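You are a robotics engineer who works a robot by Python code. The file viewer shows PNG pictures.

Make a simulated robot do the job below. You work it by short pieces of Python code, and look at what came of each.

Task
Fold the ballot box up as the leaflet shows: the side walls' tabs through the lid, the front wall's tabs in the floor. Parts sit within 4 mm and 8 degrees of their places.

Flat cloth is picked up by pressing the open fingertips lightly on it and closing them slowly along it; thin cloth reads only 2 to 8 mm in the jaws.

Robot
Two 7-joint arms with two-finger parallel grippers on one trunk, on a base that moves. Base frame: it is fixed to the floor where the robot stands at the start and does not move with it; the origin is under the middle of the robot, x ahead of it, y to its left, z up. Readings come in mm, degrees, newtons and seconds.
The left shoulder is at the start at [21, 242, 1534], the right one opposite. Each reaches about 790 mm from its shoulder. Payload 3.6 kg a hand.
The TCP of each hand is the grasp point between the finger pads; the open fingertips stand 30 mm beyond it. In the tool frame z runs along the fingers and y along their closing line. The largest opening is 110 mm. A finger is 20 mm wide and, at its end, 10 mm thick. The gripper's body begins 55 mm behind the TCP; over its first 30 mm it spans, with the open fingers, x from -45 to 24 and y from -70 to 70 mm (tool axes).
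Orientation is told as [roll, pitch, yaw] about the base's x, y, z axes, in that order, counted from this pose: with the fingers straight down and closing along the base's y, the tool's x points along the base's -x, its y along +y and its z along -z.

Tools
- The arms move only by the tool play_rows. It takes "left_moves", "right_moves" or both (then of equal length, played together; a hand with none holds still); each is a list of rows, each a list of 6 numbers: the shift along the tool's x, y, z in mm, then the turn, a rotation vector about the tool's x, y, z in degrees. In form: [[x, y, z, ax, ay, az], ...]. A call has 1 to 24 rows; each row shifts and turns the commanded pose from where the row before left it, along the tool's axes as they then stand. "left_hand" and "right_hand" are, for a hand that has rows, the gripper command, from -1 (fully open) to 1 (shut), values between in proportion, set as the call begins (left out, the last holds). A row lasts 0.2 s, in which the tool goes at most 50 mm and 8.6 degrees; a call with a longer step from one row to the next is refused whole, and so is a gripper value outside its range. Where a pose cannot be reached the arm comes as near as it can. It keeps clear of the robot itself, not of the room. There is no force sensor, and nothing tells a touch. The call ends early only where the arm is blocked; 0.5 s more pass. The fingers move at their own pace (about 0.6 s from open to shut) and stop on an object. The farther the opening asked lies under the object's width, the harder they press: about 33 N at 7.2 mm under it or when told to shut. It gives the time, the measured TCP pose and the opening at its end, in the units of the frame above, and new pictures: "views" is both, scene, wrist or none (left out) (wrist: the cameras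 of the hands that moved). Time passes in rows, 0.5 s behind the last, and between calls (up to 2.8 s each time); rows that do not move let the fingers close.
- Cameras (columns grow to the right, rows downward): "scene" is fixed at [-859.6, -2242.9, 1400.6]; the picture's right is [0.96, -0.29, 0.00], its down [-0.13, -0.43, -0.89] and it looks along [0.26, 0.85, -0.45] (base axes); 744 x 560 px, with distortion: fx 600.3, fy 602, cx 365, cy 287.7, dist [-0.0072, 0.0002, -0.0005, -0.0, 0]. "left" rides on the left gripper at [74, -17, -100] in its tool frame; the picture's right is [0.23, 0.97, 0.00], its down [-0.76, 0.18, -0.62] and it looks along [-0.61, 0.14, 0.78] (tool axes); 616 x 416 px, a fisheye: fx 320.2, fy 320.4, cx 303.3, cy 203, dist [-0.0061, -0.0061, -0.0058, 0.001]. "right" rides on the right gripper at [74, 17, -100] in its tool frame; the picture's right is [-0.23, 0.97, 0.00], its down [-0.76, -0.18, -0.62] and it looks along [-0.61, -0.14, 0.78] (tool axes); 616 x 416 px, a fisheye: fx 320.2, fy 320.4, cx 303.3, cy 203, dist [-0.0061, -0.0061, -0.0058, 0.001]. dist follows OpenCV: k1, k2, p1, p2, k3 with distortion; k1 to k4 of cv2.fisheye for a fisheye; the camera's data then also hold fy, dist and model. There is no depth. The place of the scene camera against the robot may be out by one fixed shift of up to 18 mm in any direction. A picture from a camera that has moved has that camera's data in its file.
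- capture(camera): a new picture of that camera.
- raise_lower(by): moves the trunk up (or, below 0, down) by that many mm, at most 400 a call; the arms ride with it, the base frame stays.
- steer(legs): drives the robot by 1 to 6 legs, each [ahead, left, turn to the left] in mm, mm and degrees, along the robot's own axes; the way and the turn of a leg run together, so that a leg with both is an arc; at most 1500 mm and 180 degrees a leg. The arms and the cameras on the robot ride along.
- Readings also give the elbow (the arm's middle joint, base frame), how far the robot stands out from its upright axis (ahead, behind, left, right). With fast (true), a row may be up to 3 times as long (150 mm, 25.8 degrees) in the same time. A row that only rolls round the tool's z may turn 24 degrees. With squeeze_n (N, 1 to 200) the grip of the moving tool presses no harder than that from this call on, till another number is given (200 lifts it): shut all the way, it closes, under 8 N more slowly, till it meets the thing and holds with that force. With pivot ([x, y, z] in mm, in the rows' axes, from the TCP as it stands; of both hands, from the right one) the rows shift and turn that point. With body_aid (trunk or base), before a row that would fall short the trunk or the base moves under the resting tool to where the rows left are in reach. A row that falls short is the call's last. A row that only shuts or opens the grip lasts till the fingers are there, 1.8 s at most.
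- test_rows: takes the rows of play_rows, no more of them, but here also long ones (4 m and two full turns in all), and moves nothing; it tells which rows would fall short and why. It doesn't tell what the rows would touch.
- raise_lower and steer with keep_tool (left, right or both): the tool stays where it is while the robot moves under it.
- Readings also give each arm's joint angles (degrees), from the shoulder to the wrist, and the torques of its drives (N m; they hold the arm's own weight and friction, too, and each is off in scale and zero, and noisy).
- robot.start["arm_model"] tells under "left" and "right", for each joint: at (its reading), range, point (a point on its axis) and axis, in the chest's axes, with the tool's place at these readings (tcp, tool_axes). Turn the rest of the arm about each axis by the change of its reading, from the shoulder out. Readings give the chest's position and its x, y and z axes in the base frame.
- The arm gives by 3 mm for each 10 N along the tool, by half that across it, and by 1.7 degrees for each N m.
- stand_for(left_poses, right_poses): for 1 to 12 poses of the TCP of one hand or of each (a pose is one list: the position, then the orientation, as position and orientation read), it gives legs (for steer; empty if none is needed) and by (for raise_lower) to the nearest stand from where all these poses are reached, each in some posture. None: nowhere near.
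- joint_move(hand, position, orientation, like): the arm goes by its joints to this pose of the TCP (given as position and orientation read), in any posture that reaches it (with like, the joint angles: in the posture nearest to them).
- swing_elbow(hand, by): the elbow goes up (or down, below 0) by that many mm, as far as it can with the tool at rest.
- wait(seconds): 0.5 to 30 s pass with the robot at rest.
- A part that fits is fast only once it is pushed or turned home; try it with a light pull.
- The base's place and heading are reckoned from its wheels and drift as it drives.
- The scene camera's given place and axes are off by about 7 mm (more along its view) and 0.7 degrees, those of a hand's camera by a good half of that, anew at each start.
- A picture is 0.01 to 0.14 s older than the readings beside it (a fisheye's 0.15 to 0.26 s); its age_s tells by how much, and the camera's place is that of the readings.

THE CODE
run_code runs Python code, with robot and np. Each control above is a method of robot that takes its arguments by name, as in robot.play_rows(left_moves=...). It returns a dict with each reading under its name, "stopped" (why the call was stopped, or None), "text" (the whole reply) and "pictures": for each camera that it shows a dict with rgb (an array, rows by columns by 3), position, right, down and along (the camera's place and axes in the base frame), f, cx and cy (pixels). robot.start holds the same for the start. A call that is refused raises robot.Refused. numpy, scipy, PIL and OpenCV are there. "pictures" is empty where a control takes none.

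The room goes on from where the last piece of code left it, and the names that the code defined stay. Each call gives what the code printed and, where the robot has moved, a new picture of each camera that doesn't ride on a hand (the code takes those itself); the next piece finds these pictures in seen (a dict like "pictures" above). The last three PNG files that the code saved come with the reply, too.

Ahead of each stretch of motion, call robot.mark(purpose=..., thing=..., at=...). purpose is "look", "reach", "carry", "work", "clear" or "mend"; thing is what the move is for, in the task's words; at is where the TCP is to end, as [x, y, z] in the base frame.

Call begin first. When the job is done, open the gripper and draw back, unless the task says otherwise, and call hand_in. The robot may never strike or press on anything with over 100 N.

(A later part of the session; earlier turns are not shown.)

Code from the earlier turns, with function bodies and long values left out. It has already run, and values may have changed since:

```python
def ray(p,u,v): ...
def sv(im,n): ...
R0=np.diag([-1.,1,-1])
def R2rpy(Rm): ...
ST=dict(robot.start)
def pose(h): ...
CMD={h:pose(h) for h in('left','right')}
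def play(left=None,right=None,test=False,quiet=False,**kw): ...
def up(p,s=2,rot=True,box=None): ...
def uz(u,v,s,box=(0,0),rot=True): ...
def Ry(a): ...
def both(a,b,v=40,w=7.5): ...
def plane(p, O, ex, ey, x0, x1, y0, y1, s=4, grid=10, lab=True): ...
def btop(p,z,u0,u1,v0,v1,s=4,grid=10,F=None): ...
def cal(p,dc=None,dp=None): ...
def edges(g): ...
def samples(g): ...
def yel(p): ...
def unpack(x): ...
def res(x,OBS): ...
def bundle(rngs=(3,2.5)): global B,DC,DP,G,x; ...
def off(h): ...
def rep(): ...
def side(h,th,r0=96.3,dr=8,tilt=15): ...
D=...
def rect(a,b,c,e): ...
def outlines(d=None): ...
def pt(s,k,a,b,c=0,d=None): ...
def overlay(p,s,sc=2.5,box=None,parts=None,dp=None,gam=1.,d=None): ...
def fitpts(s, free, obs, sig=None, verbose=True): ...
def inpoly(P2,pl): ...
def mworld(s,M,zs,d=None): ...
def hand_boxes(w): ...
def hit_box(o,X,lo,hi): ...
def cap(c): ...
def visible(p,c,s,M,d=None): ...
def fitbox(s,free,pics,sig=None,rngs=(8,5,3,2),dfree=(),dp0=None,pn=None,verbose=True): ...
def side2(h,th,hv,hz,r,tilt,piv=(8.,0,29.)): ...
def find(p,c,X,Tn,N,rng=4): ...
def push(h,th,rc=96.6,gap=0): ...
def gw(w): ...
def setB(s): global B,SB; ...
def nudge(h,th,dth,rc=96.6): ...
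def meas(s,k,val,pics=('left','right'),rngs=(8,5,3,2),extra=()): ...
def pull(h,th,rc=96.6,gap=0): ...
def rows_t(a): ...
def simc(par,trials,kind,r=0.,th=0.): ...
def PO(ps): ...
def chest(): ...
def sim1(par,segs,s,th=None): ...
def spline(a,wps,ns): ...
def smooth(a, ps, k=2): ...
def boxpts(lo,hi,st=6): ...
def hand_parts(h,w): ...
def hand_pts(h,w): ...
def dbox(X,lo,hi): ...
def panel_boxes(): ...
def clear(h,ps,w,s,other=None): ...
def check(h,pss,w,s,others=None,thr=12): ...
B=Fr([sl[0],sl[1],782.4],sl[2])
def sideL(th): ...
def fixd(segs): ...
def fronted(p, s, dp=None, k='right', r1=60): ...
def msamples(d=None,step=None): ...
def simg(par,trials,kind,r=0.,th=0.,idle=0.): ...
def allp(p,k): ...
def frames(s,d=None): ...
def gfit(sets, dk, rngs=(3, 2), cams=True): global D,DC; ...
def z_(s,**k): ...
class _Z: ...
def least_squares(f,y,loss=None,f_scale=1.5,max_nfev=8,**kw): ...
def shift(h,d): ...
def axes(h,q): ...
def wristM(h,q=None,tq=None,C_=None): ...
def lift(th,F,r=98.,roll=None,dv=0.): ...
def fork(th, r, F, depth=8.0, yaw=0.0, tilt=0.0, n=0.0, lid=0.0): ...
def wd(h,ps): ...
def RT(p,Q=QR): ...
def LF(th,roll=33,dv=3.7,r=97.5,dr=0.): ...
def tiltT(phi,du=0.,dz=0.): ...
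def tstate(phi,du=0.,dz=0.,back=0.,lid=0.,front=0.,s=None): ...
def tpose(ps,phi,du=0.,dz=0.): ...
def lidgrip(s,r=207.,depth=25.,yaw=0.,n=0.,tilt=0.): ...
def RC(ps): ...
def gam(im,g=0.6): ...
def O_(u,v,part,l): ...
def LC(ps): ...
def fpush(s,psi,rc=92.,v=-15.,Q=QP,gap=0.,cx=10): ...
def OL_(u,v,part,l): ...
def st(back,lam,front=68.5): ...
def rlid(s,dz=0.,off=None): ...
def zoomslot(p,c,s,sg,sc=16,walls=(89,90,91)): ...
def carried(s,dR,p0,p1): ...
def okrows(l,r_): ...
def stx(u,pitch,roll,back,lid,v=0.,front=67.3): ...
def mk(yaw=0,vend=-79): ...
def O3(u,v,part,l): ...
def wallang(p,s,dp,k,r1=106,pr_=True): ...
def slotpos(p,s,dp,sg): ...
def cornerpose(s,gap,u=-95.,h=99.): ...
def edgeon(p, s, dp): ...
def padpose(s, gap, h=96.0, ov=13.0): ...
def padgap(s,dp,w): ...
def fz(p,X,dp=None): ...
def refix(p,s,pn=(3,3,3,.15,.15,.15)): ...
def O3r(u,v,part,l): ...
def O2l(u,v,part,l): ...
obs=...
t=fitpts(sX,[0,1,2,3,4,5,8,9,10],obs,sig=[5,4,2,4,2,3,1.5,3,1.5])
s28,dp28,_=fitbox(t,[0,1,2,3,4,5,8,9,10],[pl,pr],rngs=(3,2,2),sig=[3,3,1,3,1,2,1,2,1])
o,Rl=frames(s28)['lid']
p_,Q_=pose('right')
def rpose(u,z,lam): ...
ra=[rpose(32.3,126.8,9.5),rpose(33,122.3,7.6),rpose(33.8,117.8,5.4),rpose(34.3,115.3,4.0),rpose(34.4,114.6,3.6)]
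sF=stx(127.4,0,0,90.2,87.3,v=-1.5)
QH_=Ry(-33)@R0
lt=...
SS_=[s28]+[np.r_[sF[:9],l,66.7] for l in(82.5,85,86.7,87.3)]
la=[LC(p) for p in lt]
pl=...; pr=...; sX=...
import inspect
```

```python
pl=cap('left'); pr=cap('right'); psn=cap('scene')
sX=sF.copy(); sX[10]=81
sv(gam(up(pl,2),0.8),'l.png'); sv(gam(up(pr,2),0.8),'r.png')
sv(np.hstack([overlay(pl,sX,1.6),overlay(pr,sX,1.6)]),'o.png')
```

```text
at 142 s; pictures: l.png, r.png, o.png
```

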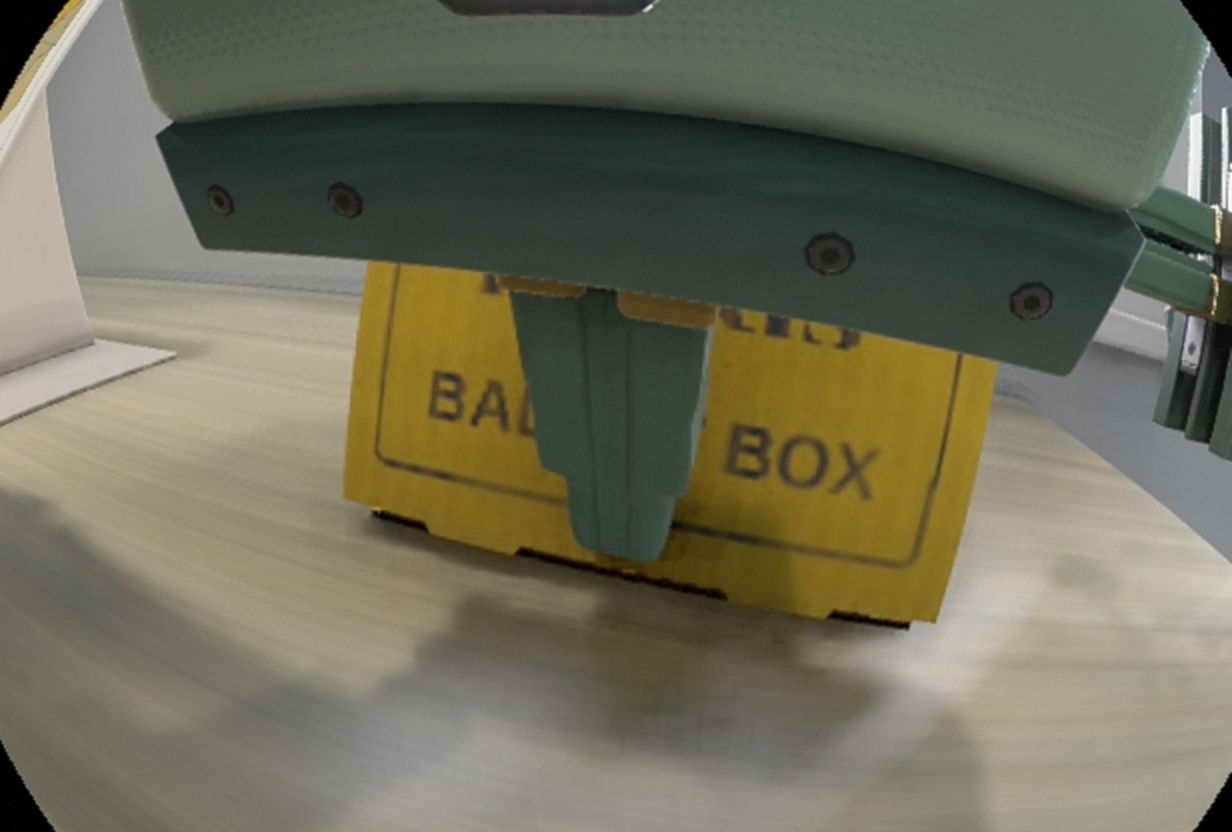

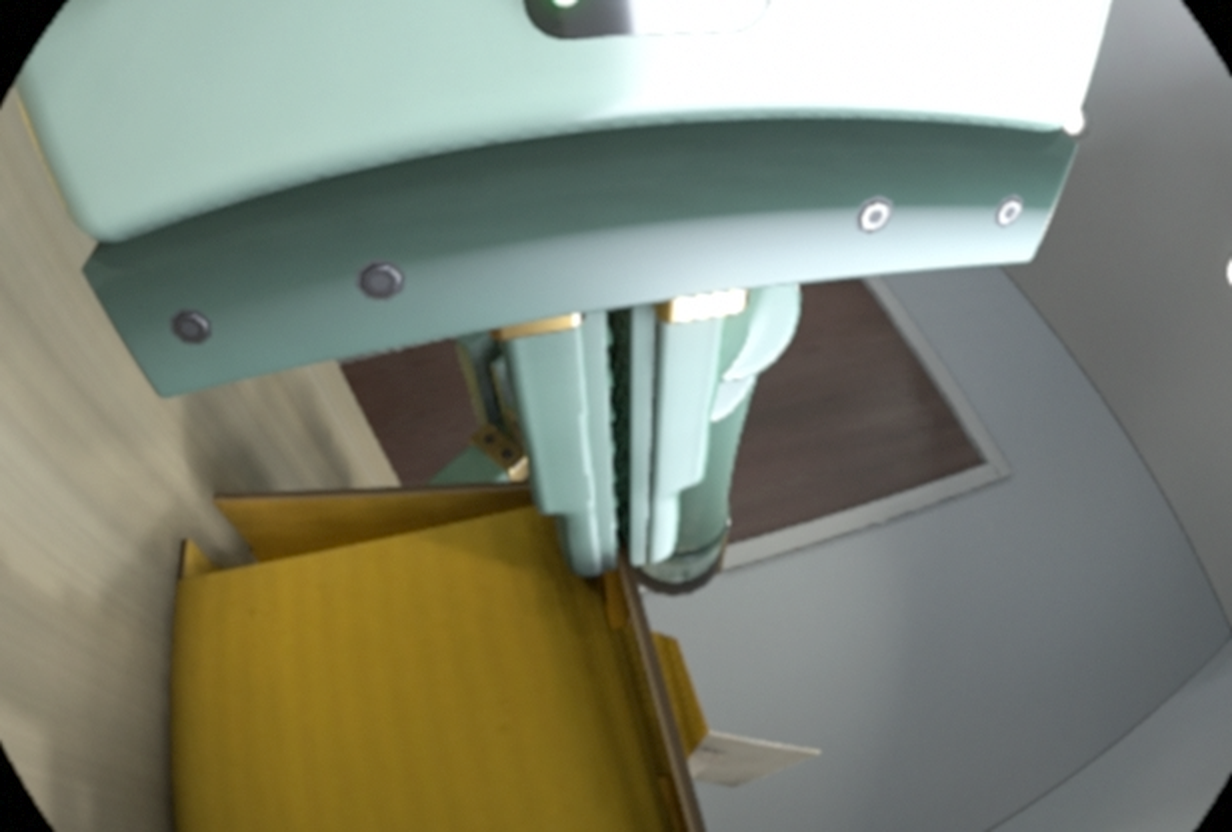

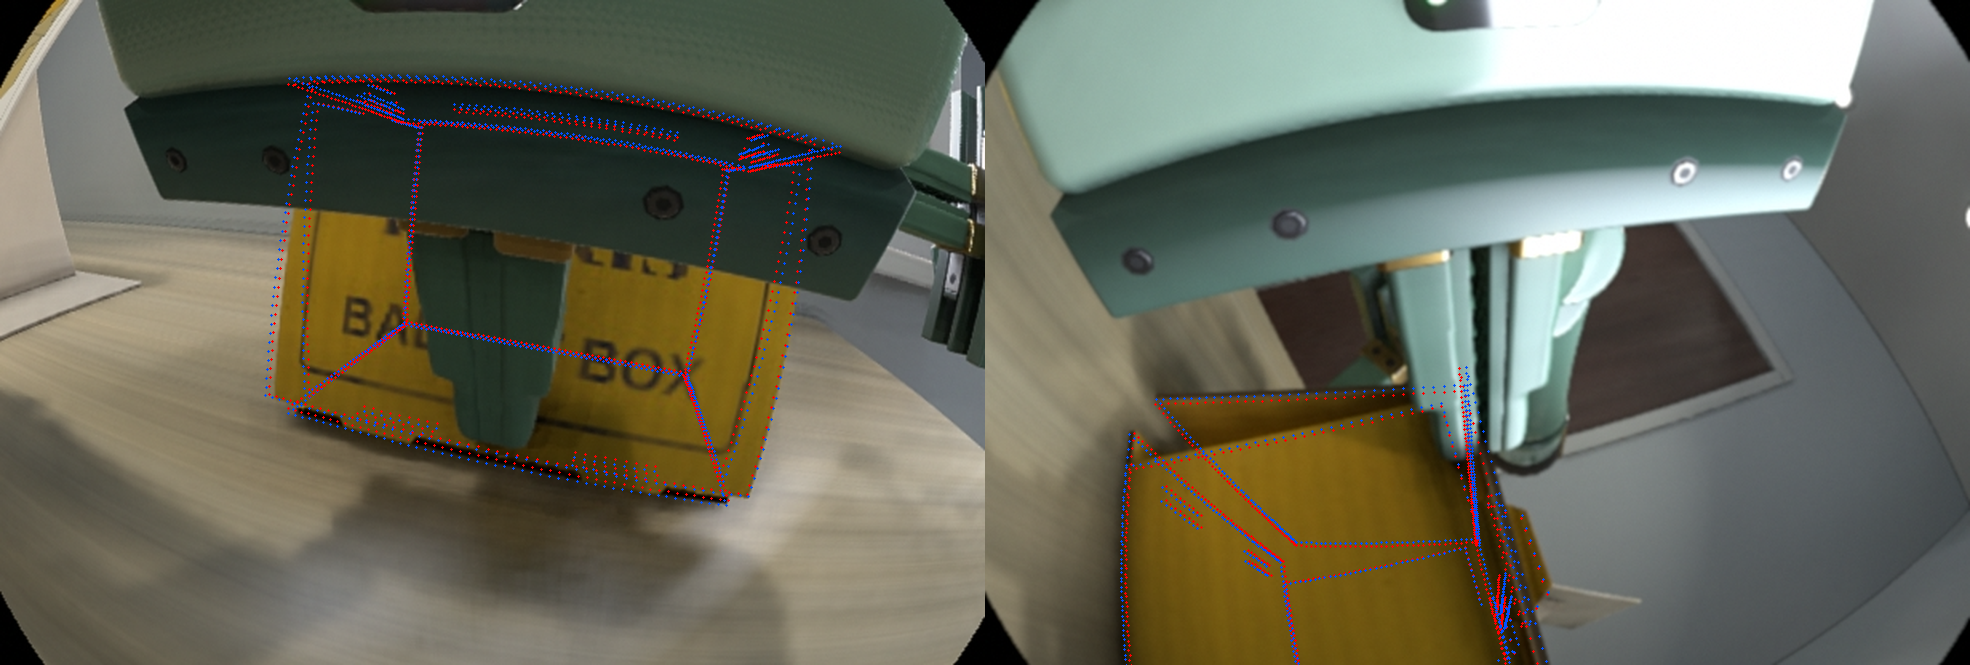

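```python
t,dp,dd=fitbox(sX,[0,1,2,8,9,10],[pl,pr],rngs=(5,3,2),sig=[3,3,1,1,1.5,3])
print(B.l(t[[0,1,3]]))
sv(np.hstack([overlay(pl,t,3,box=(150,110,520,340),dp=dp[0],gam=0.7)]),'o.png')
sv(np.hstack([overlay(pr,t,3,box=(60,200,420,416),dp=dp[1],gam=0.7)]),'o2.png')
for psi in (t[10],84,86,88,90,92,93,94):
    s=t.copy(); s[10]=psi
    print(psi,B.l(pt(s,'front',113.3,40,0)).round(1),B.l(pt(s,'front',113.3,-40,0)).round(1))
```

```text
state [ 835.82 -218.71    5.36  782.4     0.      0.     89.6    90.6    89.91
   88.03   80.16] sd [1.13 1.18 0.4  0.12 0.23 0.33] med 0.21 {}
   left dp [-0.11 -0.44  0.04 -0.17  0.12 -0.12] {'floor': 0, 'left': 0, 'right': 0, 'back': 0, 'lid': 0, 'front': 49}
   right dp [ 0.2   0.67 -1.13  0.03  0.36  0.1 ] {'floor': 8, 'left': 0, 'right': 30, 'back': 0, 'lid': 0, 'front': 33}
[126.76  -2.6    0.  ]
80.15945457542495 [-5.  39.1  5.8] [ -6.1 -40.9   5.8]
84 [ 2.4 39.   4.5] [  1.4 -41.    4.5]
86 [ 6.4 39.   4. ] [  5.3 -41.    4. ]
88 [10.3 38.9  3.6] [  9.3 -41.1   3.6]
90 [14.3 38.9  3.4] [ 13.2 -41.1   3.4]
92 [18.2 38.8  3.4] [ 17.2 -41.2   3.4]
93 [20.2 38.8  3.4] [ 19.2 -41.2   3.4]
94 [22.2 38.8  3.4] [ 21.1 -41.2   3.4]
at 142 s; pictures: o.png, o2.png
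```

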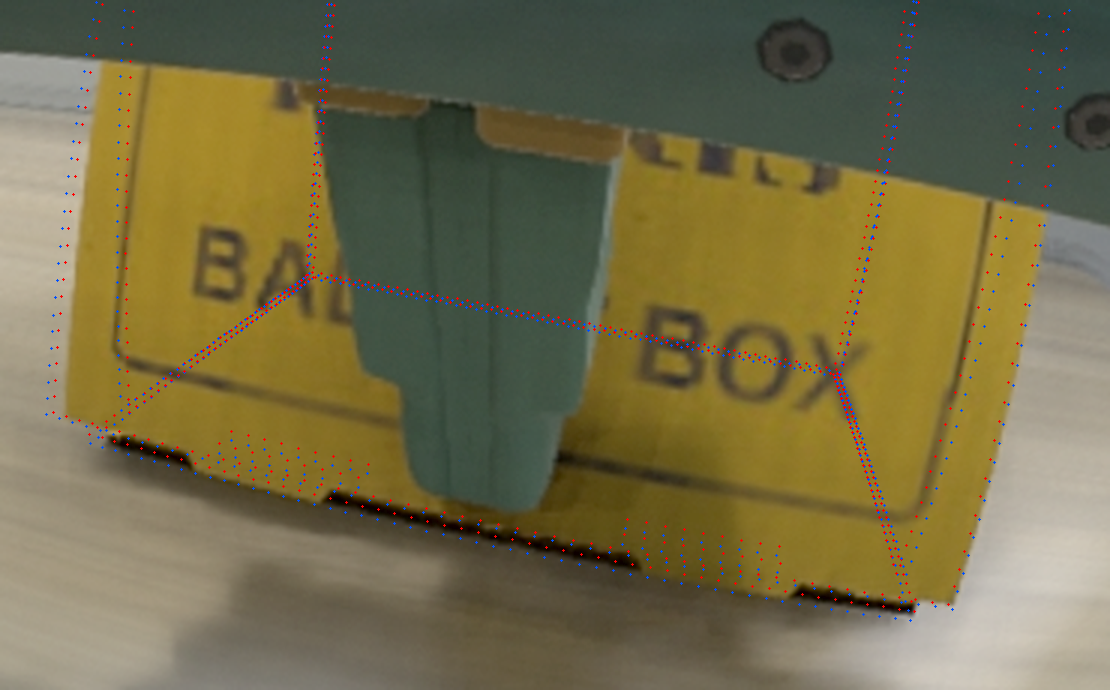

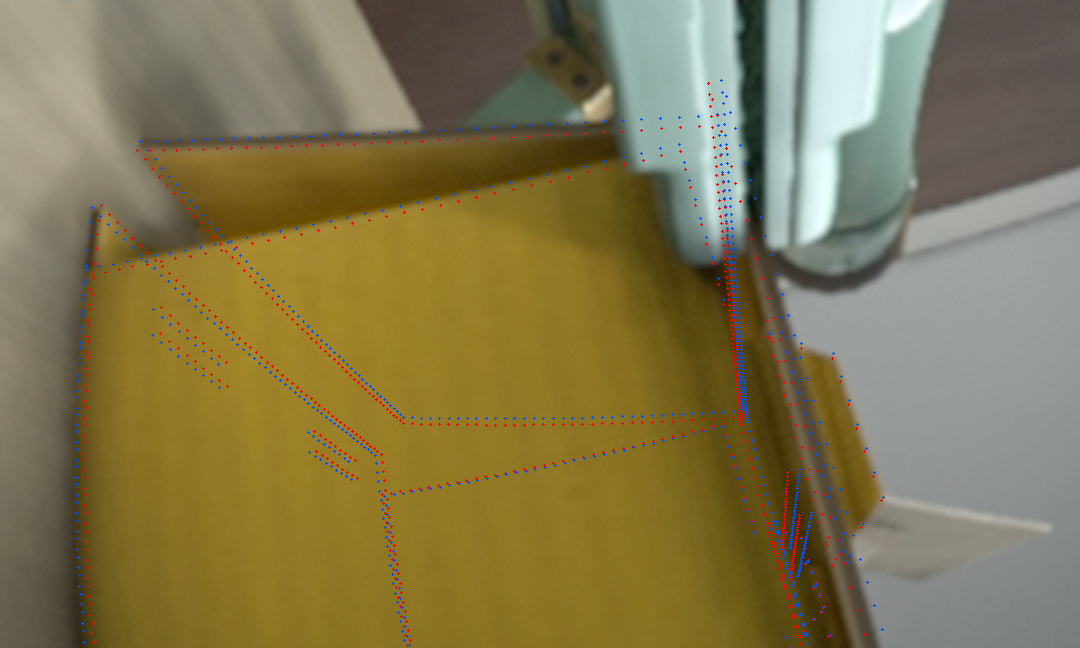

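```python
sG=t.copy()
a=fpush(sG,sG[10],88,0,QH_,cx=-10); b=fpush(sG,92.0,88,0,QH_,cx=-10)
print(B.inv(a)[0],B.inv(b)[0],B.inv(CMD['left'])[0],B.inv(pose('left'))[0])
dlt=b[0]-a[0]; print(B.R.T@dlt)
P0=CMD['left']
la=[(P0[0]+fpush(sG,ps,88,0,QH_,cx=-10)[0]-a[0],P0[1]) for ps in (84,87.5,90.5,92.0)]
robot.mark(purpose='work',thing='front wall',at=[float(x) for x in la[-1][0]])
if okrows(la,None):
    play(la,None,quiet=True); rep(); print(wristM('right'))
    pl=cap('left'); pr=cap('right')
    sH=sG.copy(); sH[10]=92
    sv(overlay(pl,sH,3,box=(150,110,520,340),gam=0.7),'o.png')
    sv(gam(up(pr,4,True,(60,200,340,380)),0.6),'r.png')
```

```text
[-9.75 -0.94 25.31] [ 8.28 -1.17 23.21] [-8.06 -0.62 26.53] [-7.36 -2.9  25.21]
[18.03 -0.23 -2.1 ]
every row is in reach
  left tip [10.71 -1.31 24.41] [  0.2 -32.9  -0. ] cmd [ 9.97 -0.85 24.42] [  0. -33.   0.] w 0.0 tq [13.38, -2.03, 7.58, 1.91, -0.78, -0.24, -0.13]
  right tip [ 34.64 -86.31 117.69] [-89.6  -2.4 179.4] cmd [ 34.4  -84.36 114.6 ] [-89.89  -3.3  180.  ] w 1.8 tq [11.67, 0.1, -0.5, 5.44, 0.86, 0.52, 0.08]
[0.84 0.07 0.29]
at 143 s; pictures: scene, o.png, r.png
```

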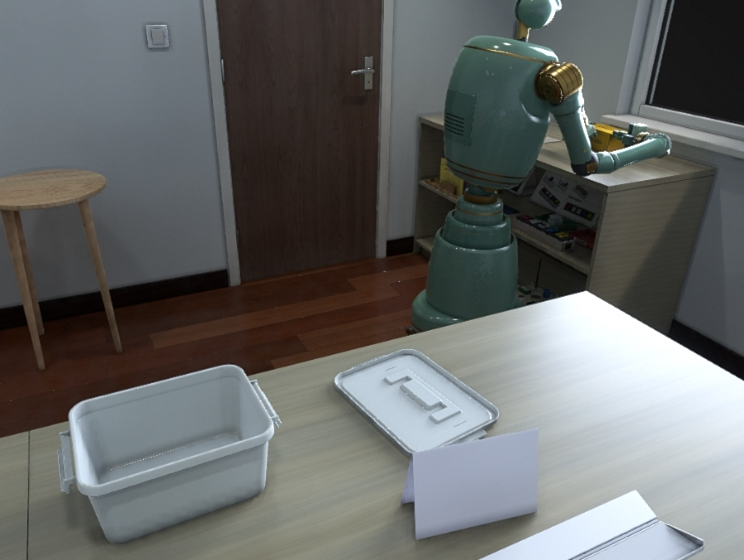

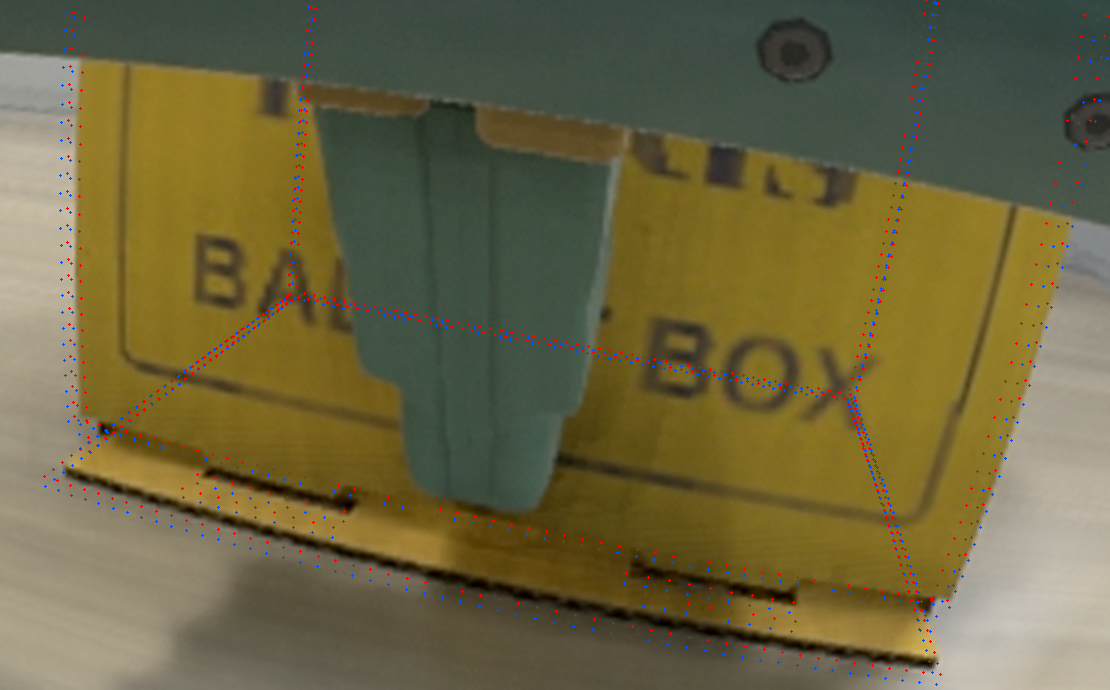

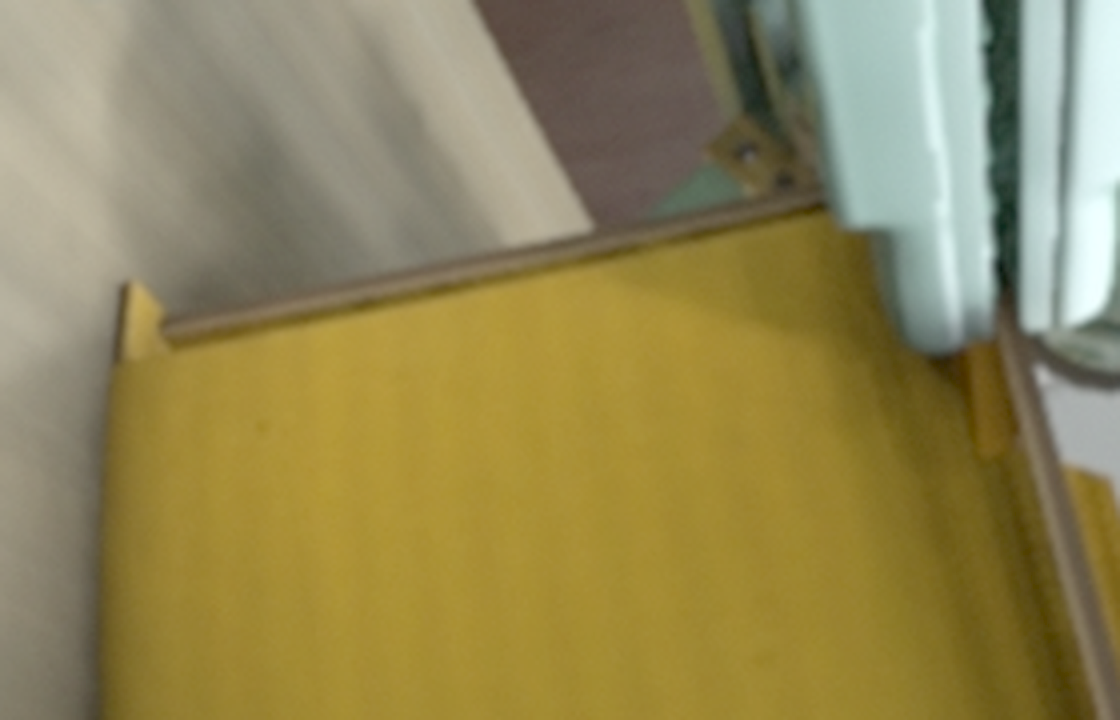

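```python
t,dp,dd=fitbox(sH,[0,1,2,4,5,8,9,10],[pl,pr],rngs=(6,4,3,2),sig=[3,3,1,.5,.5,1,1.5,3])
print(B.l(t[[0,1,3]]))
o,Q=frames(t)['floor']
for v in (40,-40): print(Q.T@(pt(t,'front',113.3,v,0)-o))
sv(overlay(pl,t,3,box=(150,110,520,340),dp=dp[0],gam=0.7),'o.png')
sv(gam(up(pl,5,True,(160,235,480,340)),0.7),'l.png')
sv(overlay(pr,t,3,box=(60,200,420,416),dp=dp[1],gam=0.7),'o2.png')
```

```text
state [ 837.   -219.62    5.2   782.4     0.04   -0.23   89.6    90.6    88.94
   91.88   88.82] sd [0.98 1.08 0.36 0.23 0.23 0.09 0.09 0.13] med 0.15 {}
   left dp [-0.83  0.22 -2.46 -0.13  0.07 -0.1 ] {'floor': 64, 'left': 0, 'right': 0, 'back': 0, 'lid': 0, 'front': 59}
   right dp [ 0.56 -0.07 -1.19 -0.05  0.33  0.06] {'floor': 6, 'left': 0, 'right': 36, 'back': 0, 'lid': 0, 'front': 30}
[127.84  -3.63   0.  ]
[-107.82   40.     -1.08]
[-107.82  -40.     -1.08]
at 143 s; pictures: o.png, l.png, o2.png
```

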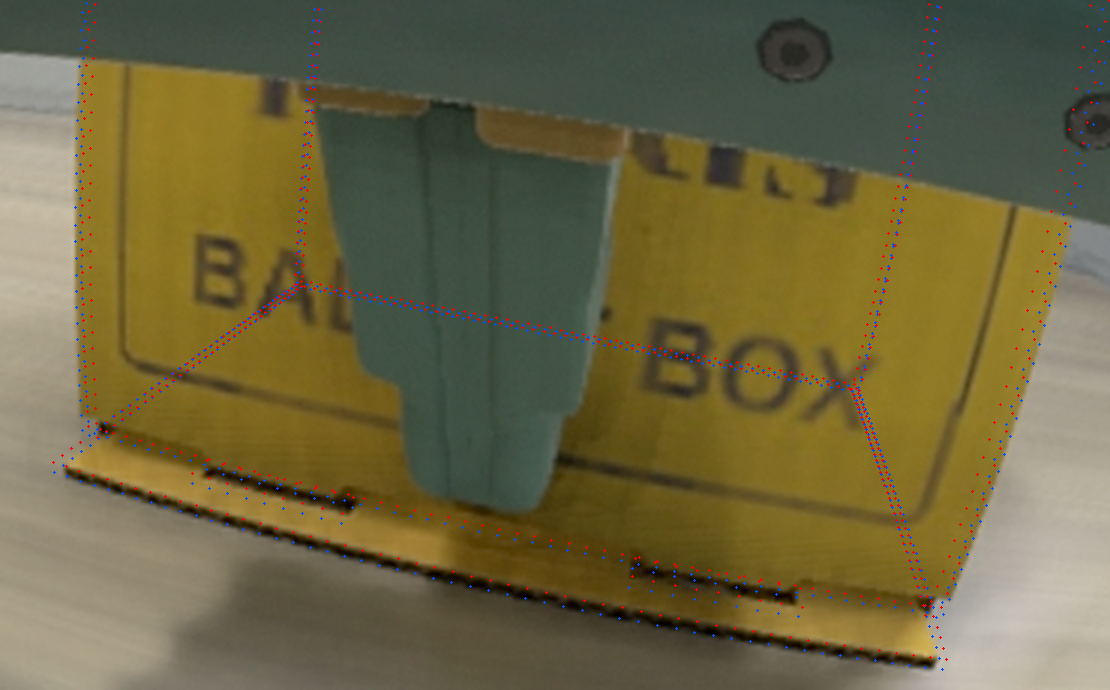

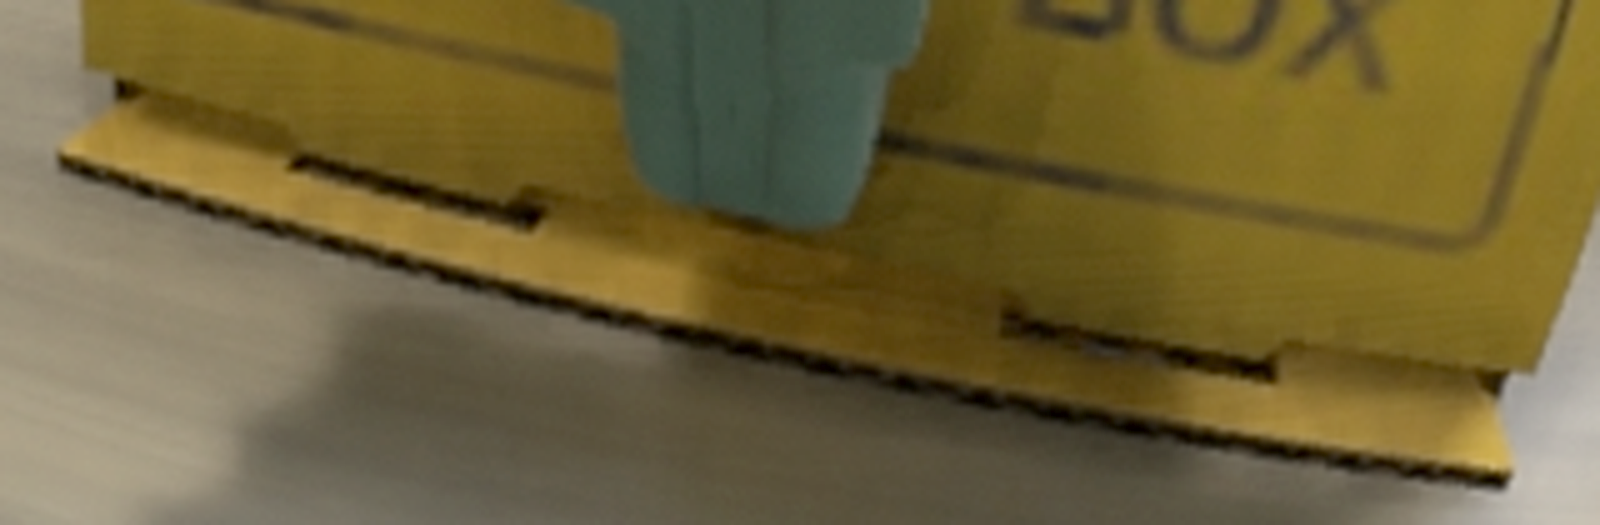

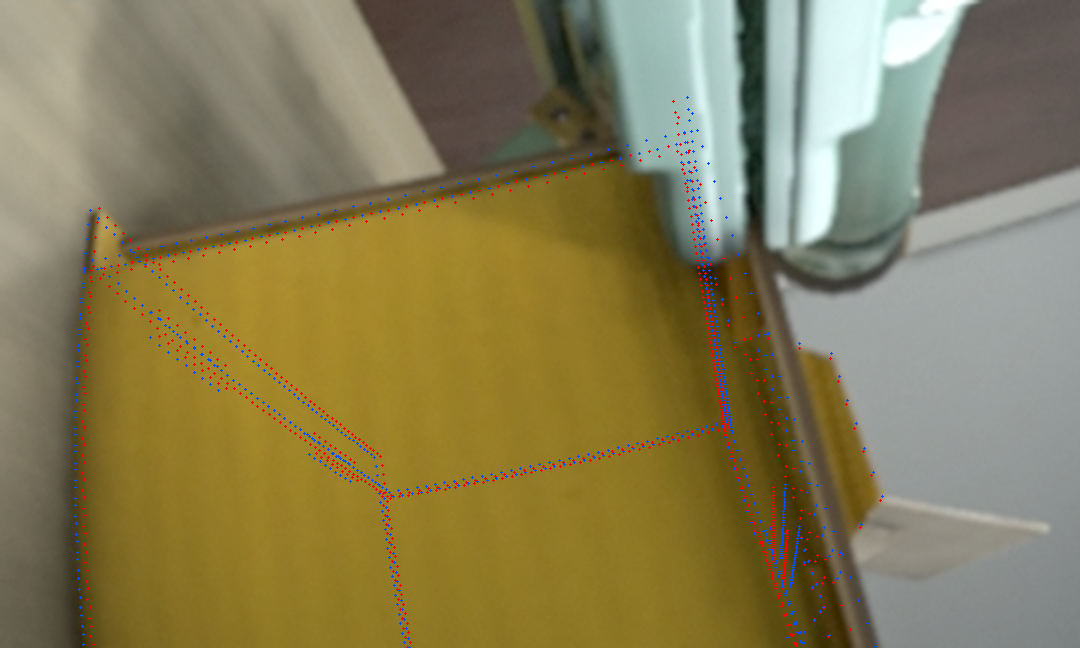

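```python
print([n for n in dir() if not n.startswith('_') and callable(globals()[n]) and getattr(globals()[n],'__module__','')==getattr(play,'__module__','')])
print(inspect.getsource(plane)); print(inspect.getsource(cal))
sv(gam(up(pl,12,True,(420,280,490,345)),0.7),'l.png')
sv(gam(up(pr,12,True,(75,255,145,310)),0.6),'r.png')
sv(gam(up(pr,6,True,(240,230,380,416)),0.6),'r2.png')
```

```text
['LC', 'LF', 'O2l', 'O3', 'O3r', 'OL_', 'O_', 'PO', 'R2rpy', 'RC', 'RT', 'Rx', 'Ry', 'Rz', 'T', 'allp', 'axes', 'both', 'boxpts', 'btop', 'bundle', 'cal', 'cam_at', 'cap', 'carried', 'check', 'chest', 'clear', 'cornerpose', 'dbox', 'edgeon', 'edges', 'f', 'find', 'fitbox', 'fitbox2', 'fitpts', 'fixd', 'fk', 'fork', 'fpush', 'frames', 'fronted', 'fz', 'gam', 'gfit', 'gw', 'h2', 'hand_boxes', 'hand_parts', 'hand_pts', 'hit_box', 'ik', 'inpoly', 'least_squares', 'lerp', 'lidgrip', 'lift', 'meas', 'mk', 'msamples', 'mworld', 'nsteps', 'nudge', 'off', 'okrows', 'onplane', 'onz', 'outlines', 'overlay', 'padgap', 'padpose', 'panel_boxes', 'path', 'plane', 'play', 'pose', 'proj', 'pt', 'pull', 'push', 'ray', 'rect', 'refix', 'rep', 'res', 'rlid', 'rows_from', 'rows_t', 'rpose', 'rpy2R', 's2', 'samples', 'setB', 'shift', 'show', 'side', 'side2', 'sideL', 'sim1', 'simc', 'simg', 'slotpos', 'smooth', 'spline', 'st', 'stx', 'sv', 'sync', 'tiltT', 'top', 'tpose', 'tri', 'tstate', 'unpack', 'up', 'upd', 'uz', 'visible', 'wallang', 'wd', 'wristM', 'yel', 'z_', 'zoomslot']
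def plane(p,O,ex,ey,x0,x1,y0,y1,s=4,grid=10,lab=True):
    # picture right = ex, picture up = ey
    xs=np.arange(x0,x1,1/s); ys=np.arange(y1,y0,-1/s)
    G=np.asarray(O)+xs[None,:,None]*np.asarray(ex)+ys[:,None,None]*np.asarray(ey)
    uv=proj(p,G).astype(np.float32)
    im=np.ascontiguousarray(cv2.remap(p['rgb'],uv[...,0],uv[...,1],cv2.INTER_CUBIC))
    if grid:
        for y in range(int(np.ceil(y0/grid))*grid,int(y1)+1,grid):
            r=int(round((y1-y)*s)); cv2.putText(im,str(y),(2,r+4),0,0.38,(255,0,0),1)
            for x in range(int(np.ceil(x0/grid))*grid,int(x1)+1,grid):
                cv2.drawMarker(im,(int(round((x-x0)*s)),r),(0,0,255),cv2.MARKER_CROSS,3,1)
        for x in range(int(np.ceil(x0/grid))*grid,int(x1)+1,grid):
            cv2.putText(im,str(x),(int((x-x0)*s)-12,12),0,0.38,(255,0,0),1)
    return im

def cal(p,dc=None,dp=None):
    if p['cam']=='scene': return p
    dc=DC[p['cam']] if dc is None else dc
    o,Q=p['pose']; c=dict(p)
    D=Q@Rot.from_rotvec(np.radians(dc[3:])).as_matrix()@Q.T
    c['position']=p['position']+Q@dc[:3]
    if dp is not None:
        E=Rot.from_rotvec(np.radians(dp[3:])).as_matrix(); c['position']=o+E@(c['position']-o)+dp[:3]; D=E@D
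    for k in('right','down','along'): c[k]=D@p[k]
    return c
at 143 s; pictures: l.png, r.png, r2.png
```

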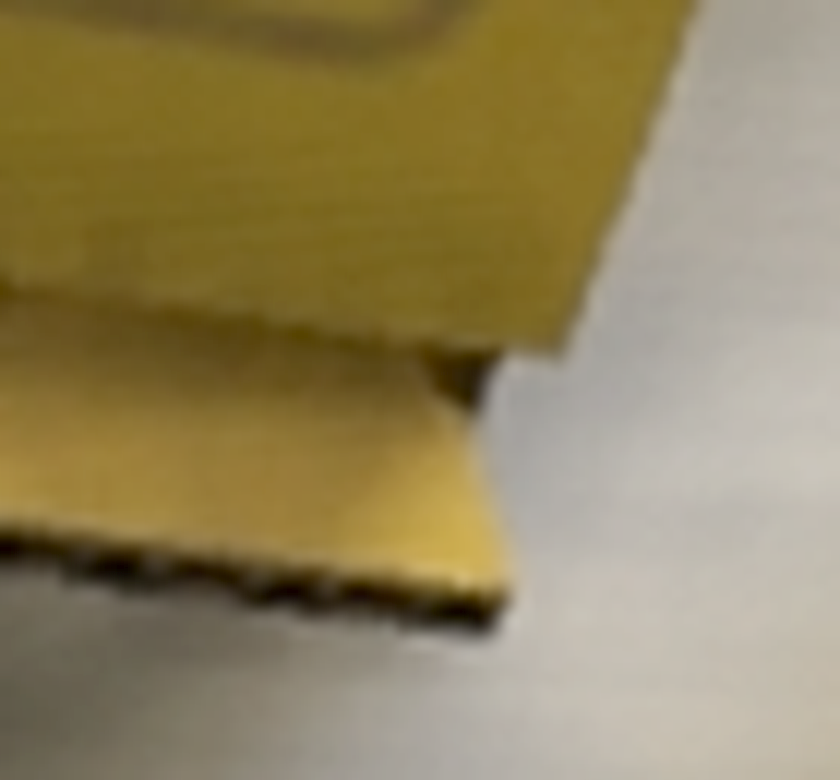

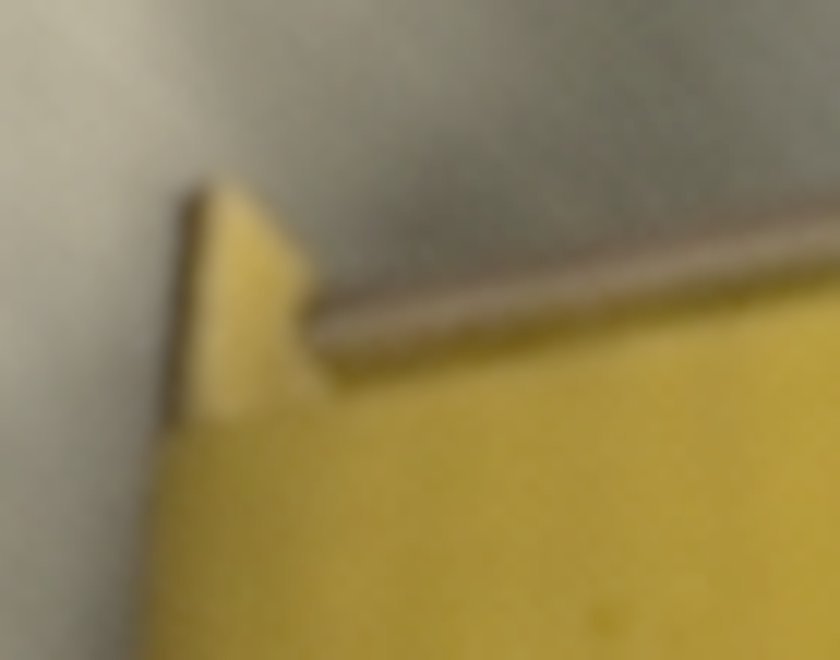

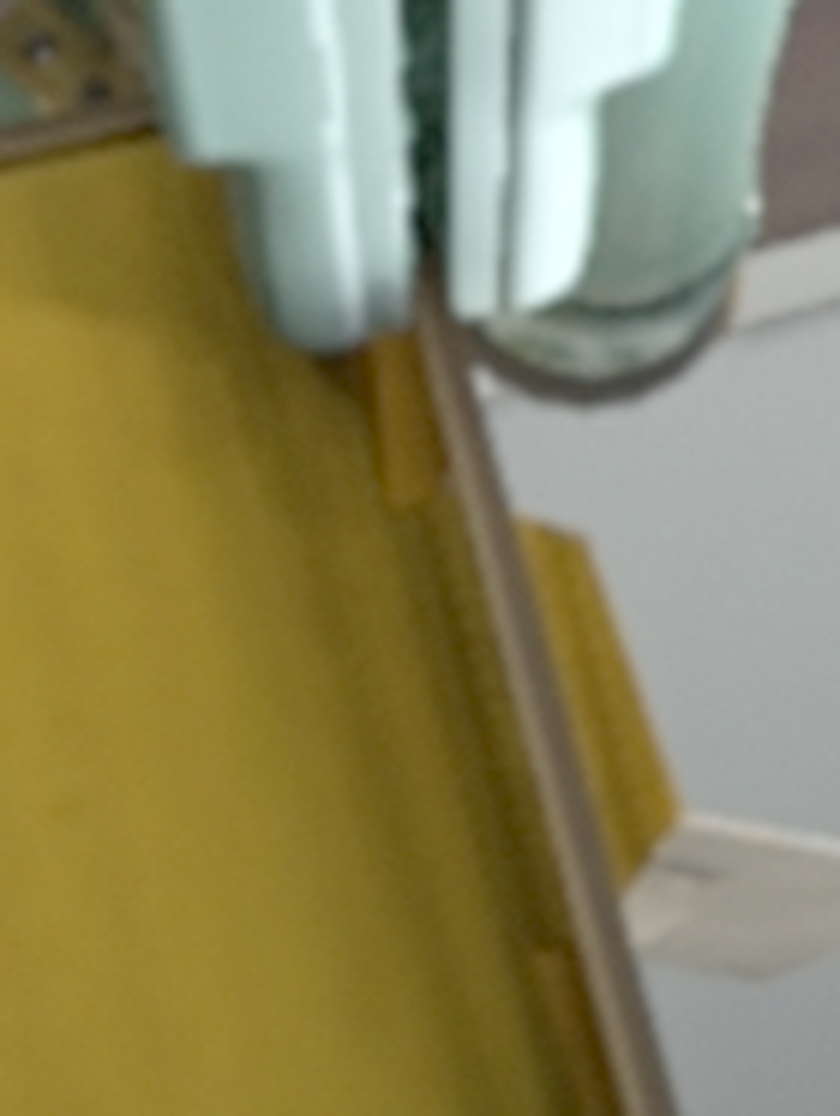

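```python
def rawpx(xy,sc,box): return np.array([615,415])-((np.array(xy)+.5)/sc-.5+box[:2])
def tr2(a,b):
    A=np.zeros((3,3)); bb=np.zeros(3); L=[]
    for p,uv in (a,b):
        c=cal(p); d=ray(c,*uv) if len(inspect.signature(ray).parameters)==3 else ray(c,uv)
        d=np.array(d[-1] if isinstance(d,tuple) else d); d=d/np.linalg.norm(d)
        M=np.eye(3)-np.outer(d,d); A+=M; bb+=M@c['position']; L.append((M,c['position']))
    X=np.linalg.solve(A,bb); return B.l(X).round(1),[round(float(np.linalg.norm(M@(X-o))),1) for M,o in L]
bl=np.array((420,280)); br=np.array((75,255))
print('wall corner',tr2((pl,rawpx((565,355),12,bl)),(pr,rawpx((300,300),12,br))))
print('floor corner top',tr2((pl,rawpx((515,598),12,bl)),(pr,rawpx((215,175),12,br))))
print('side wall foot',tr2((pl,rawpx((472,412),12,bl)),(pr,rawpx((175,432),12,br))))
```

```text
wall corner (array([ 15.1, -82.3,   7.9]), [0.6, 0.6])
floor corner top (array([  6.5, -80.8,   1. ]), [0.8, 0.8])
side wall foot (array([ 20.5, -81.7,   0.8]), [0.8, 0.8])
at 143 s; pictures: none, as the robot has not moved
```

```python
la=[shift('left',[1.2,0,-0.5]),shift('left',[2.0,0,-1.5]),shift('left',[2.0,0,-2.6])]
ra=[rpose(34.4,114.2,3.35),rpose(34.4,113.2,2.75),rpose(34.4,112.1,2.05)]
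robot.mark(purpose='work',thing='lid and front wall tabs',at=[float(x) for x in ra[-1][0]])
if okrows(la,ra):
    play(la,ra,quiet=True); rep(); print(wristM('right'))
    pl=cap('left'); pr=cap('right')
    sv(gam(up(pl,5,True,(160,235,480,340)),0.7),'l.png')
    sv(np.hstack([gam(up(pl,12,True,(420,285,490,340)),0.7),gam(up(pr,12,True,(75,255,145,310)),0.6)]),'c.png')
    sv(gam(up(pr,3.5,True,(60,200,400,416)),0.6),'r.png')
```

```text
every row is in reach
  left tip [11.87 -1.28 20.74] [  0.1 -33.   -0. ] cmd [11.97 -0.85 21.82] [  0. -33.   0.] w 0.0 tq [13.57, -0.89, 7.85, 1.61, -1.01, -0.41, -0.07]
  right tip [ 33.95 -85.32 115.74] [-89.7  -1.  179.2] cmd [ 34.4  -84.36 112.1 ] [-89.89  -1.75 180.  ] w 1.8 tq [11.08, 0.56, -1.26, 4.56, 0.66, -0.18, 0.06]
[0.42 0.06 1.11]
at 144 s; pictures: scene, l.png, c.png, r.png
```

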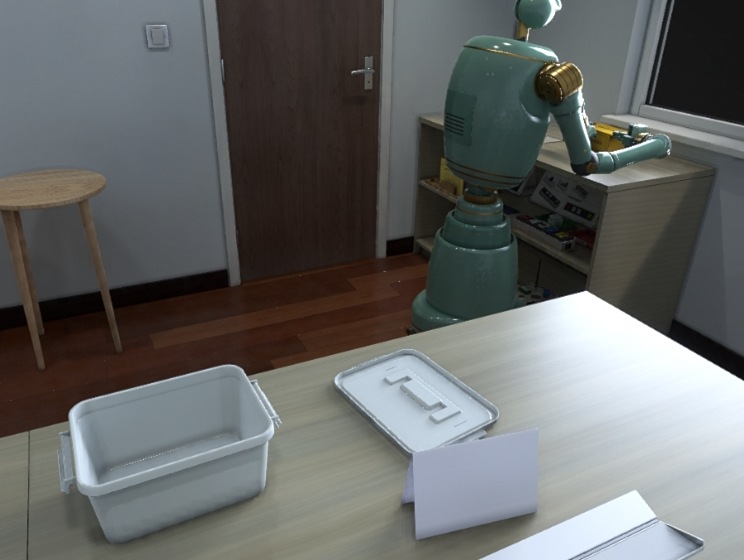

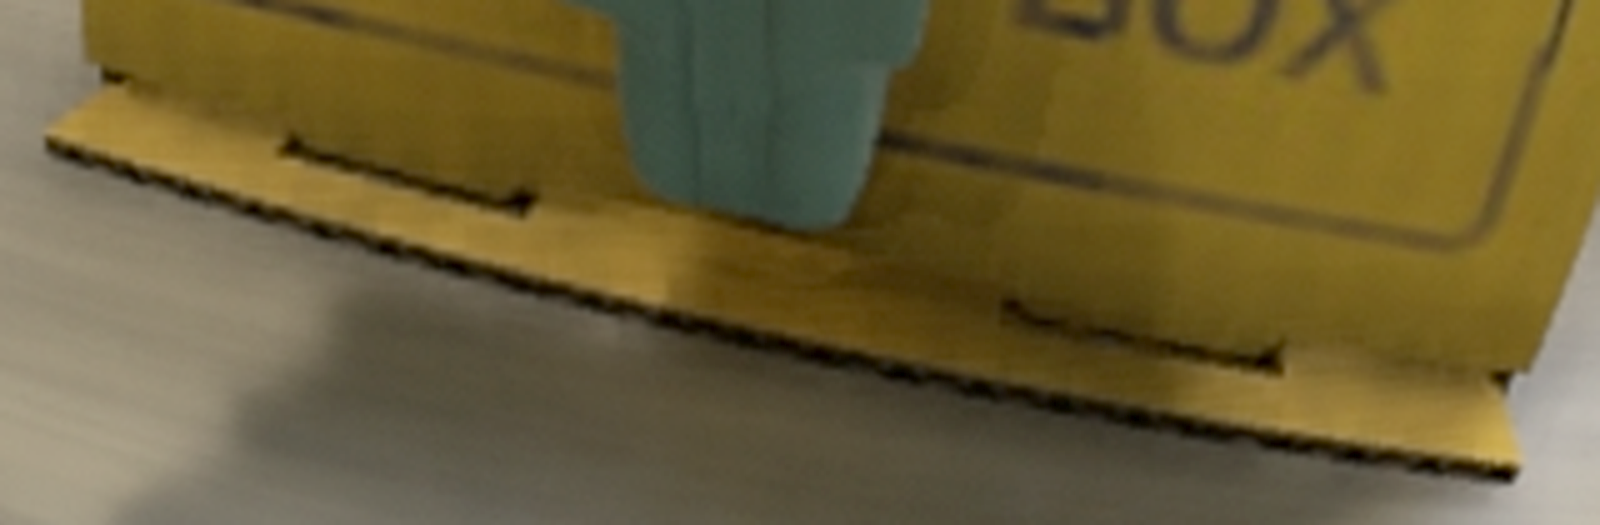

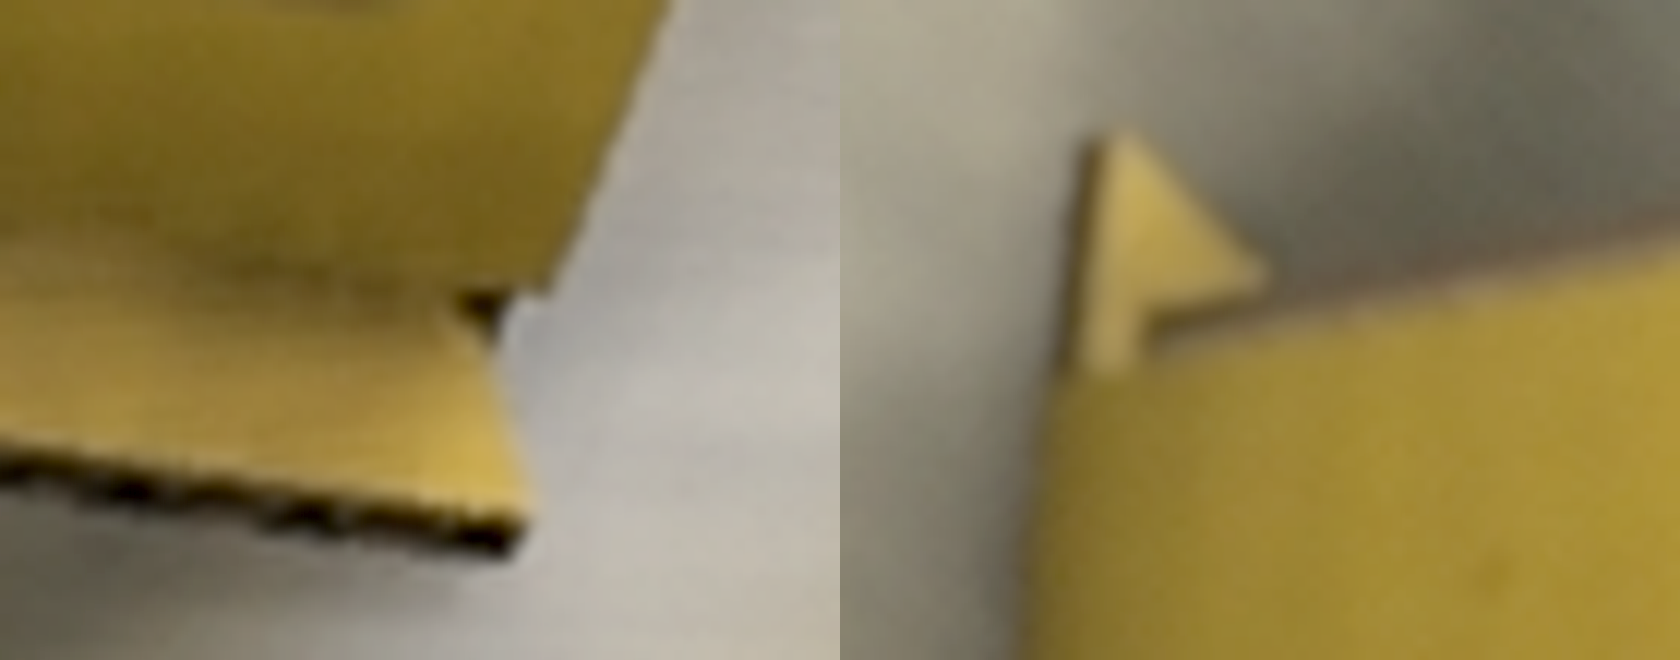

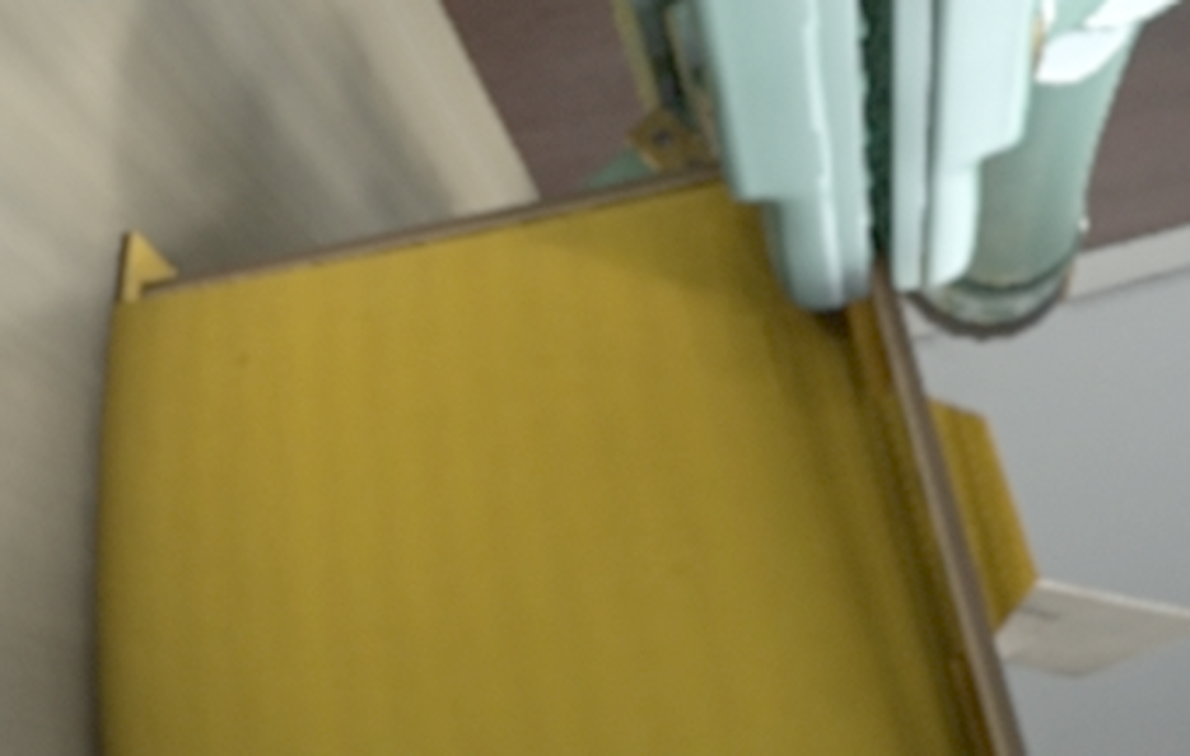

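```python
bl=np.array((420,285)); br=np.array((75,255))
print('wall corner',tr2((pl,rawpx((548,295),12,bl)),(pr,rawpx((1140-840,315),12,br))))
print('floor corner top',tr2((pl,rawpx((535,520),12,bl)),(pr,rawpx((1112-840,125),12,br))))
print('side wall foot',tr2((pl,rawpx((495,340),12,bl)),(pr,rawpx((1075-840,380),12,br))))
```

```text
wall corner (array([ 20.5, -82. ,   3. ]), [0.5, 0.5])
floor corner top (array([  9.1, -80.5,  -1.1]), [0.3, 0.3])
side wall foot (array([ 22.9, -81.4,  -1. ]), [0.6, 0.6])
at 144 s; pictures: none, as the robot has not moved
```

```python
la=[shift('left',[0,0,-1.1]),shift('left',[-0.2,0,-2.2]),shift('left',[-0.3,0,-3.2])]
ra=[rpose(34.6,110.9,1.4),rpose(34.8,109.7,0.75),rpose(35.0,108.6,0.2)]
robot.mark(purpose='work',thing='front wall tabs into the floor',at=[float(x) for x in ra[-1][0]])
if okrows(la,ra):
    play(la,ra,quiet=True); rep(); print(wristM('right'))
    pl=cap('left'); pr=cap('right')
    sv(gam(up(pl,5,True,(160,235,480,340)),0.7),'l.png')
    sv(np.hstack([gam(up(pl,12,True,(420,285,490,340)),0.7),gam(up(pr,12,True,(75,255,145,310)),0.6)]),'c.png')
    sv(gam(up(pr,3.5,True,(60,200,400,416)),0.6),'r.png')
```

```text
every row is in reach
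  left tip [11.7  -0.4  18.77] [  0.2 -33.1  -0. ] cmd [11.67 -0.85 18.62] [  0. -33.   0.] w 0.0 tq [13.09, -1.47, 7.36, 1.71, -0.88, -0.31, -0.05]
  right tip [ 35.64 -85.02 113.  ] [-90.    0.7 179.7] cmd [ 35.   -84.36 108.6 ] [-89.89   0.1  180.  ] w 1.8 tq [8.96, 1.61, -1.35, 3.47, -0.73, -0.85, -0.19]
[-0.87 -0.18  0.26]
at 145 s; pictures: scene, l.png, c.png, r.png
```

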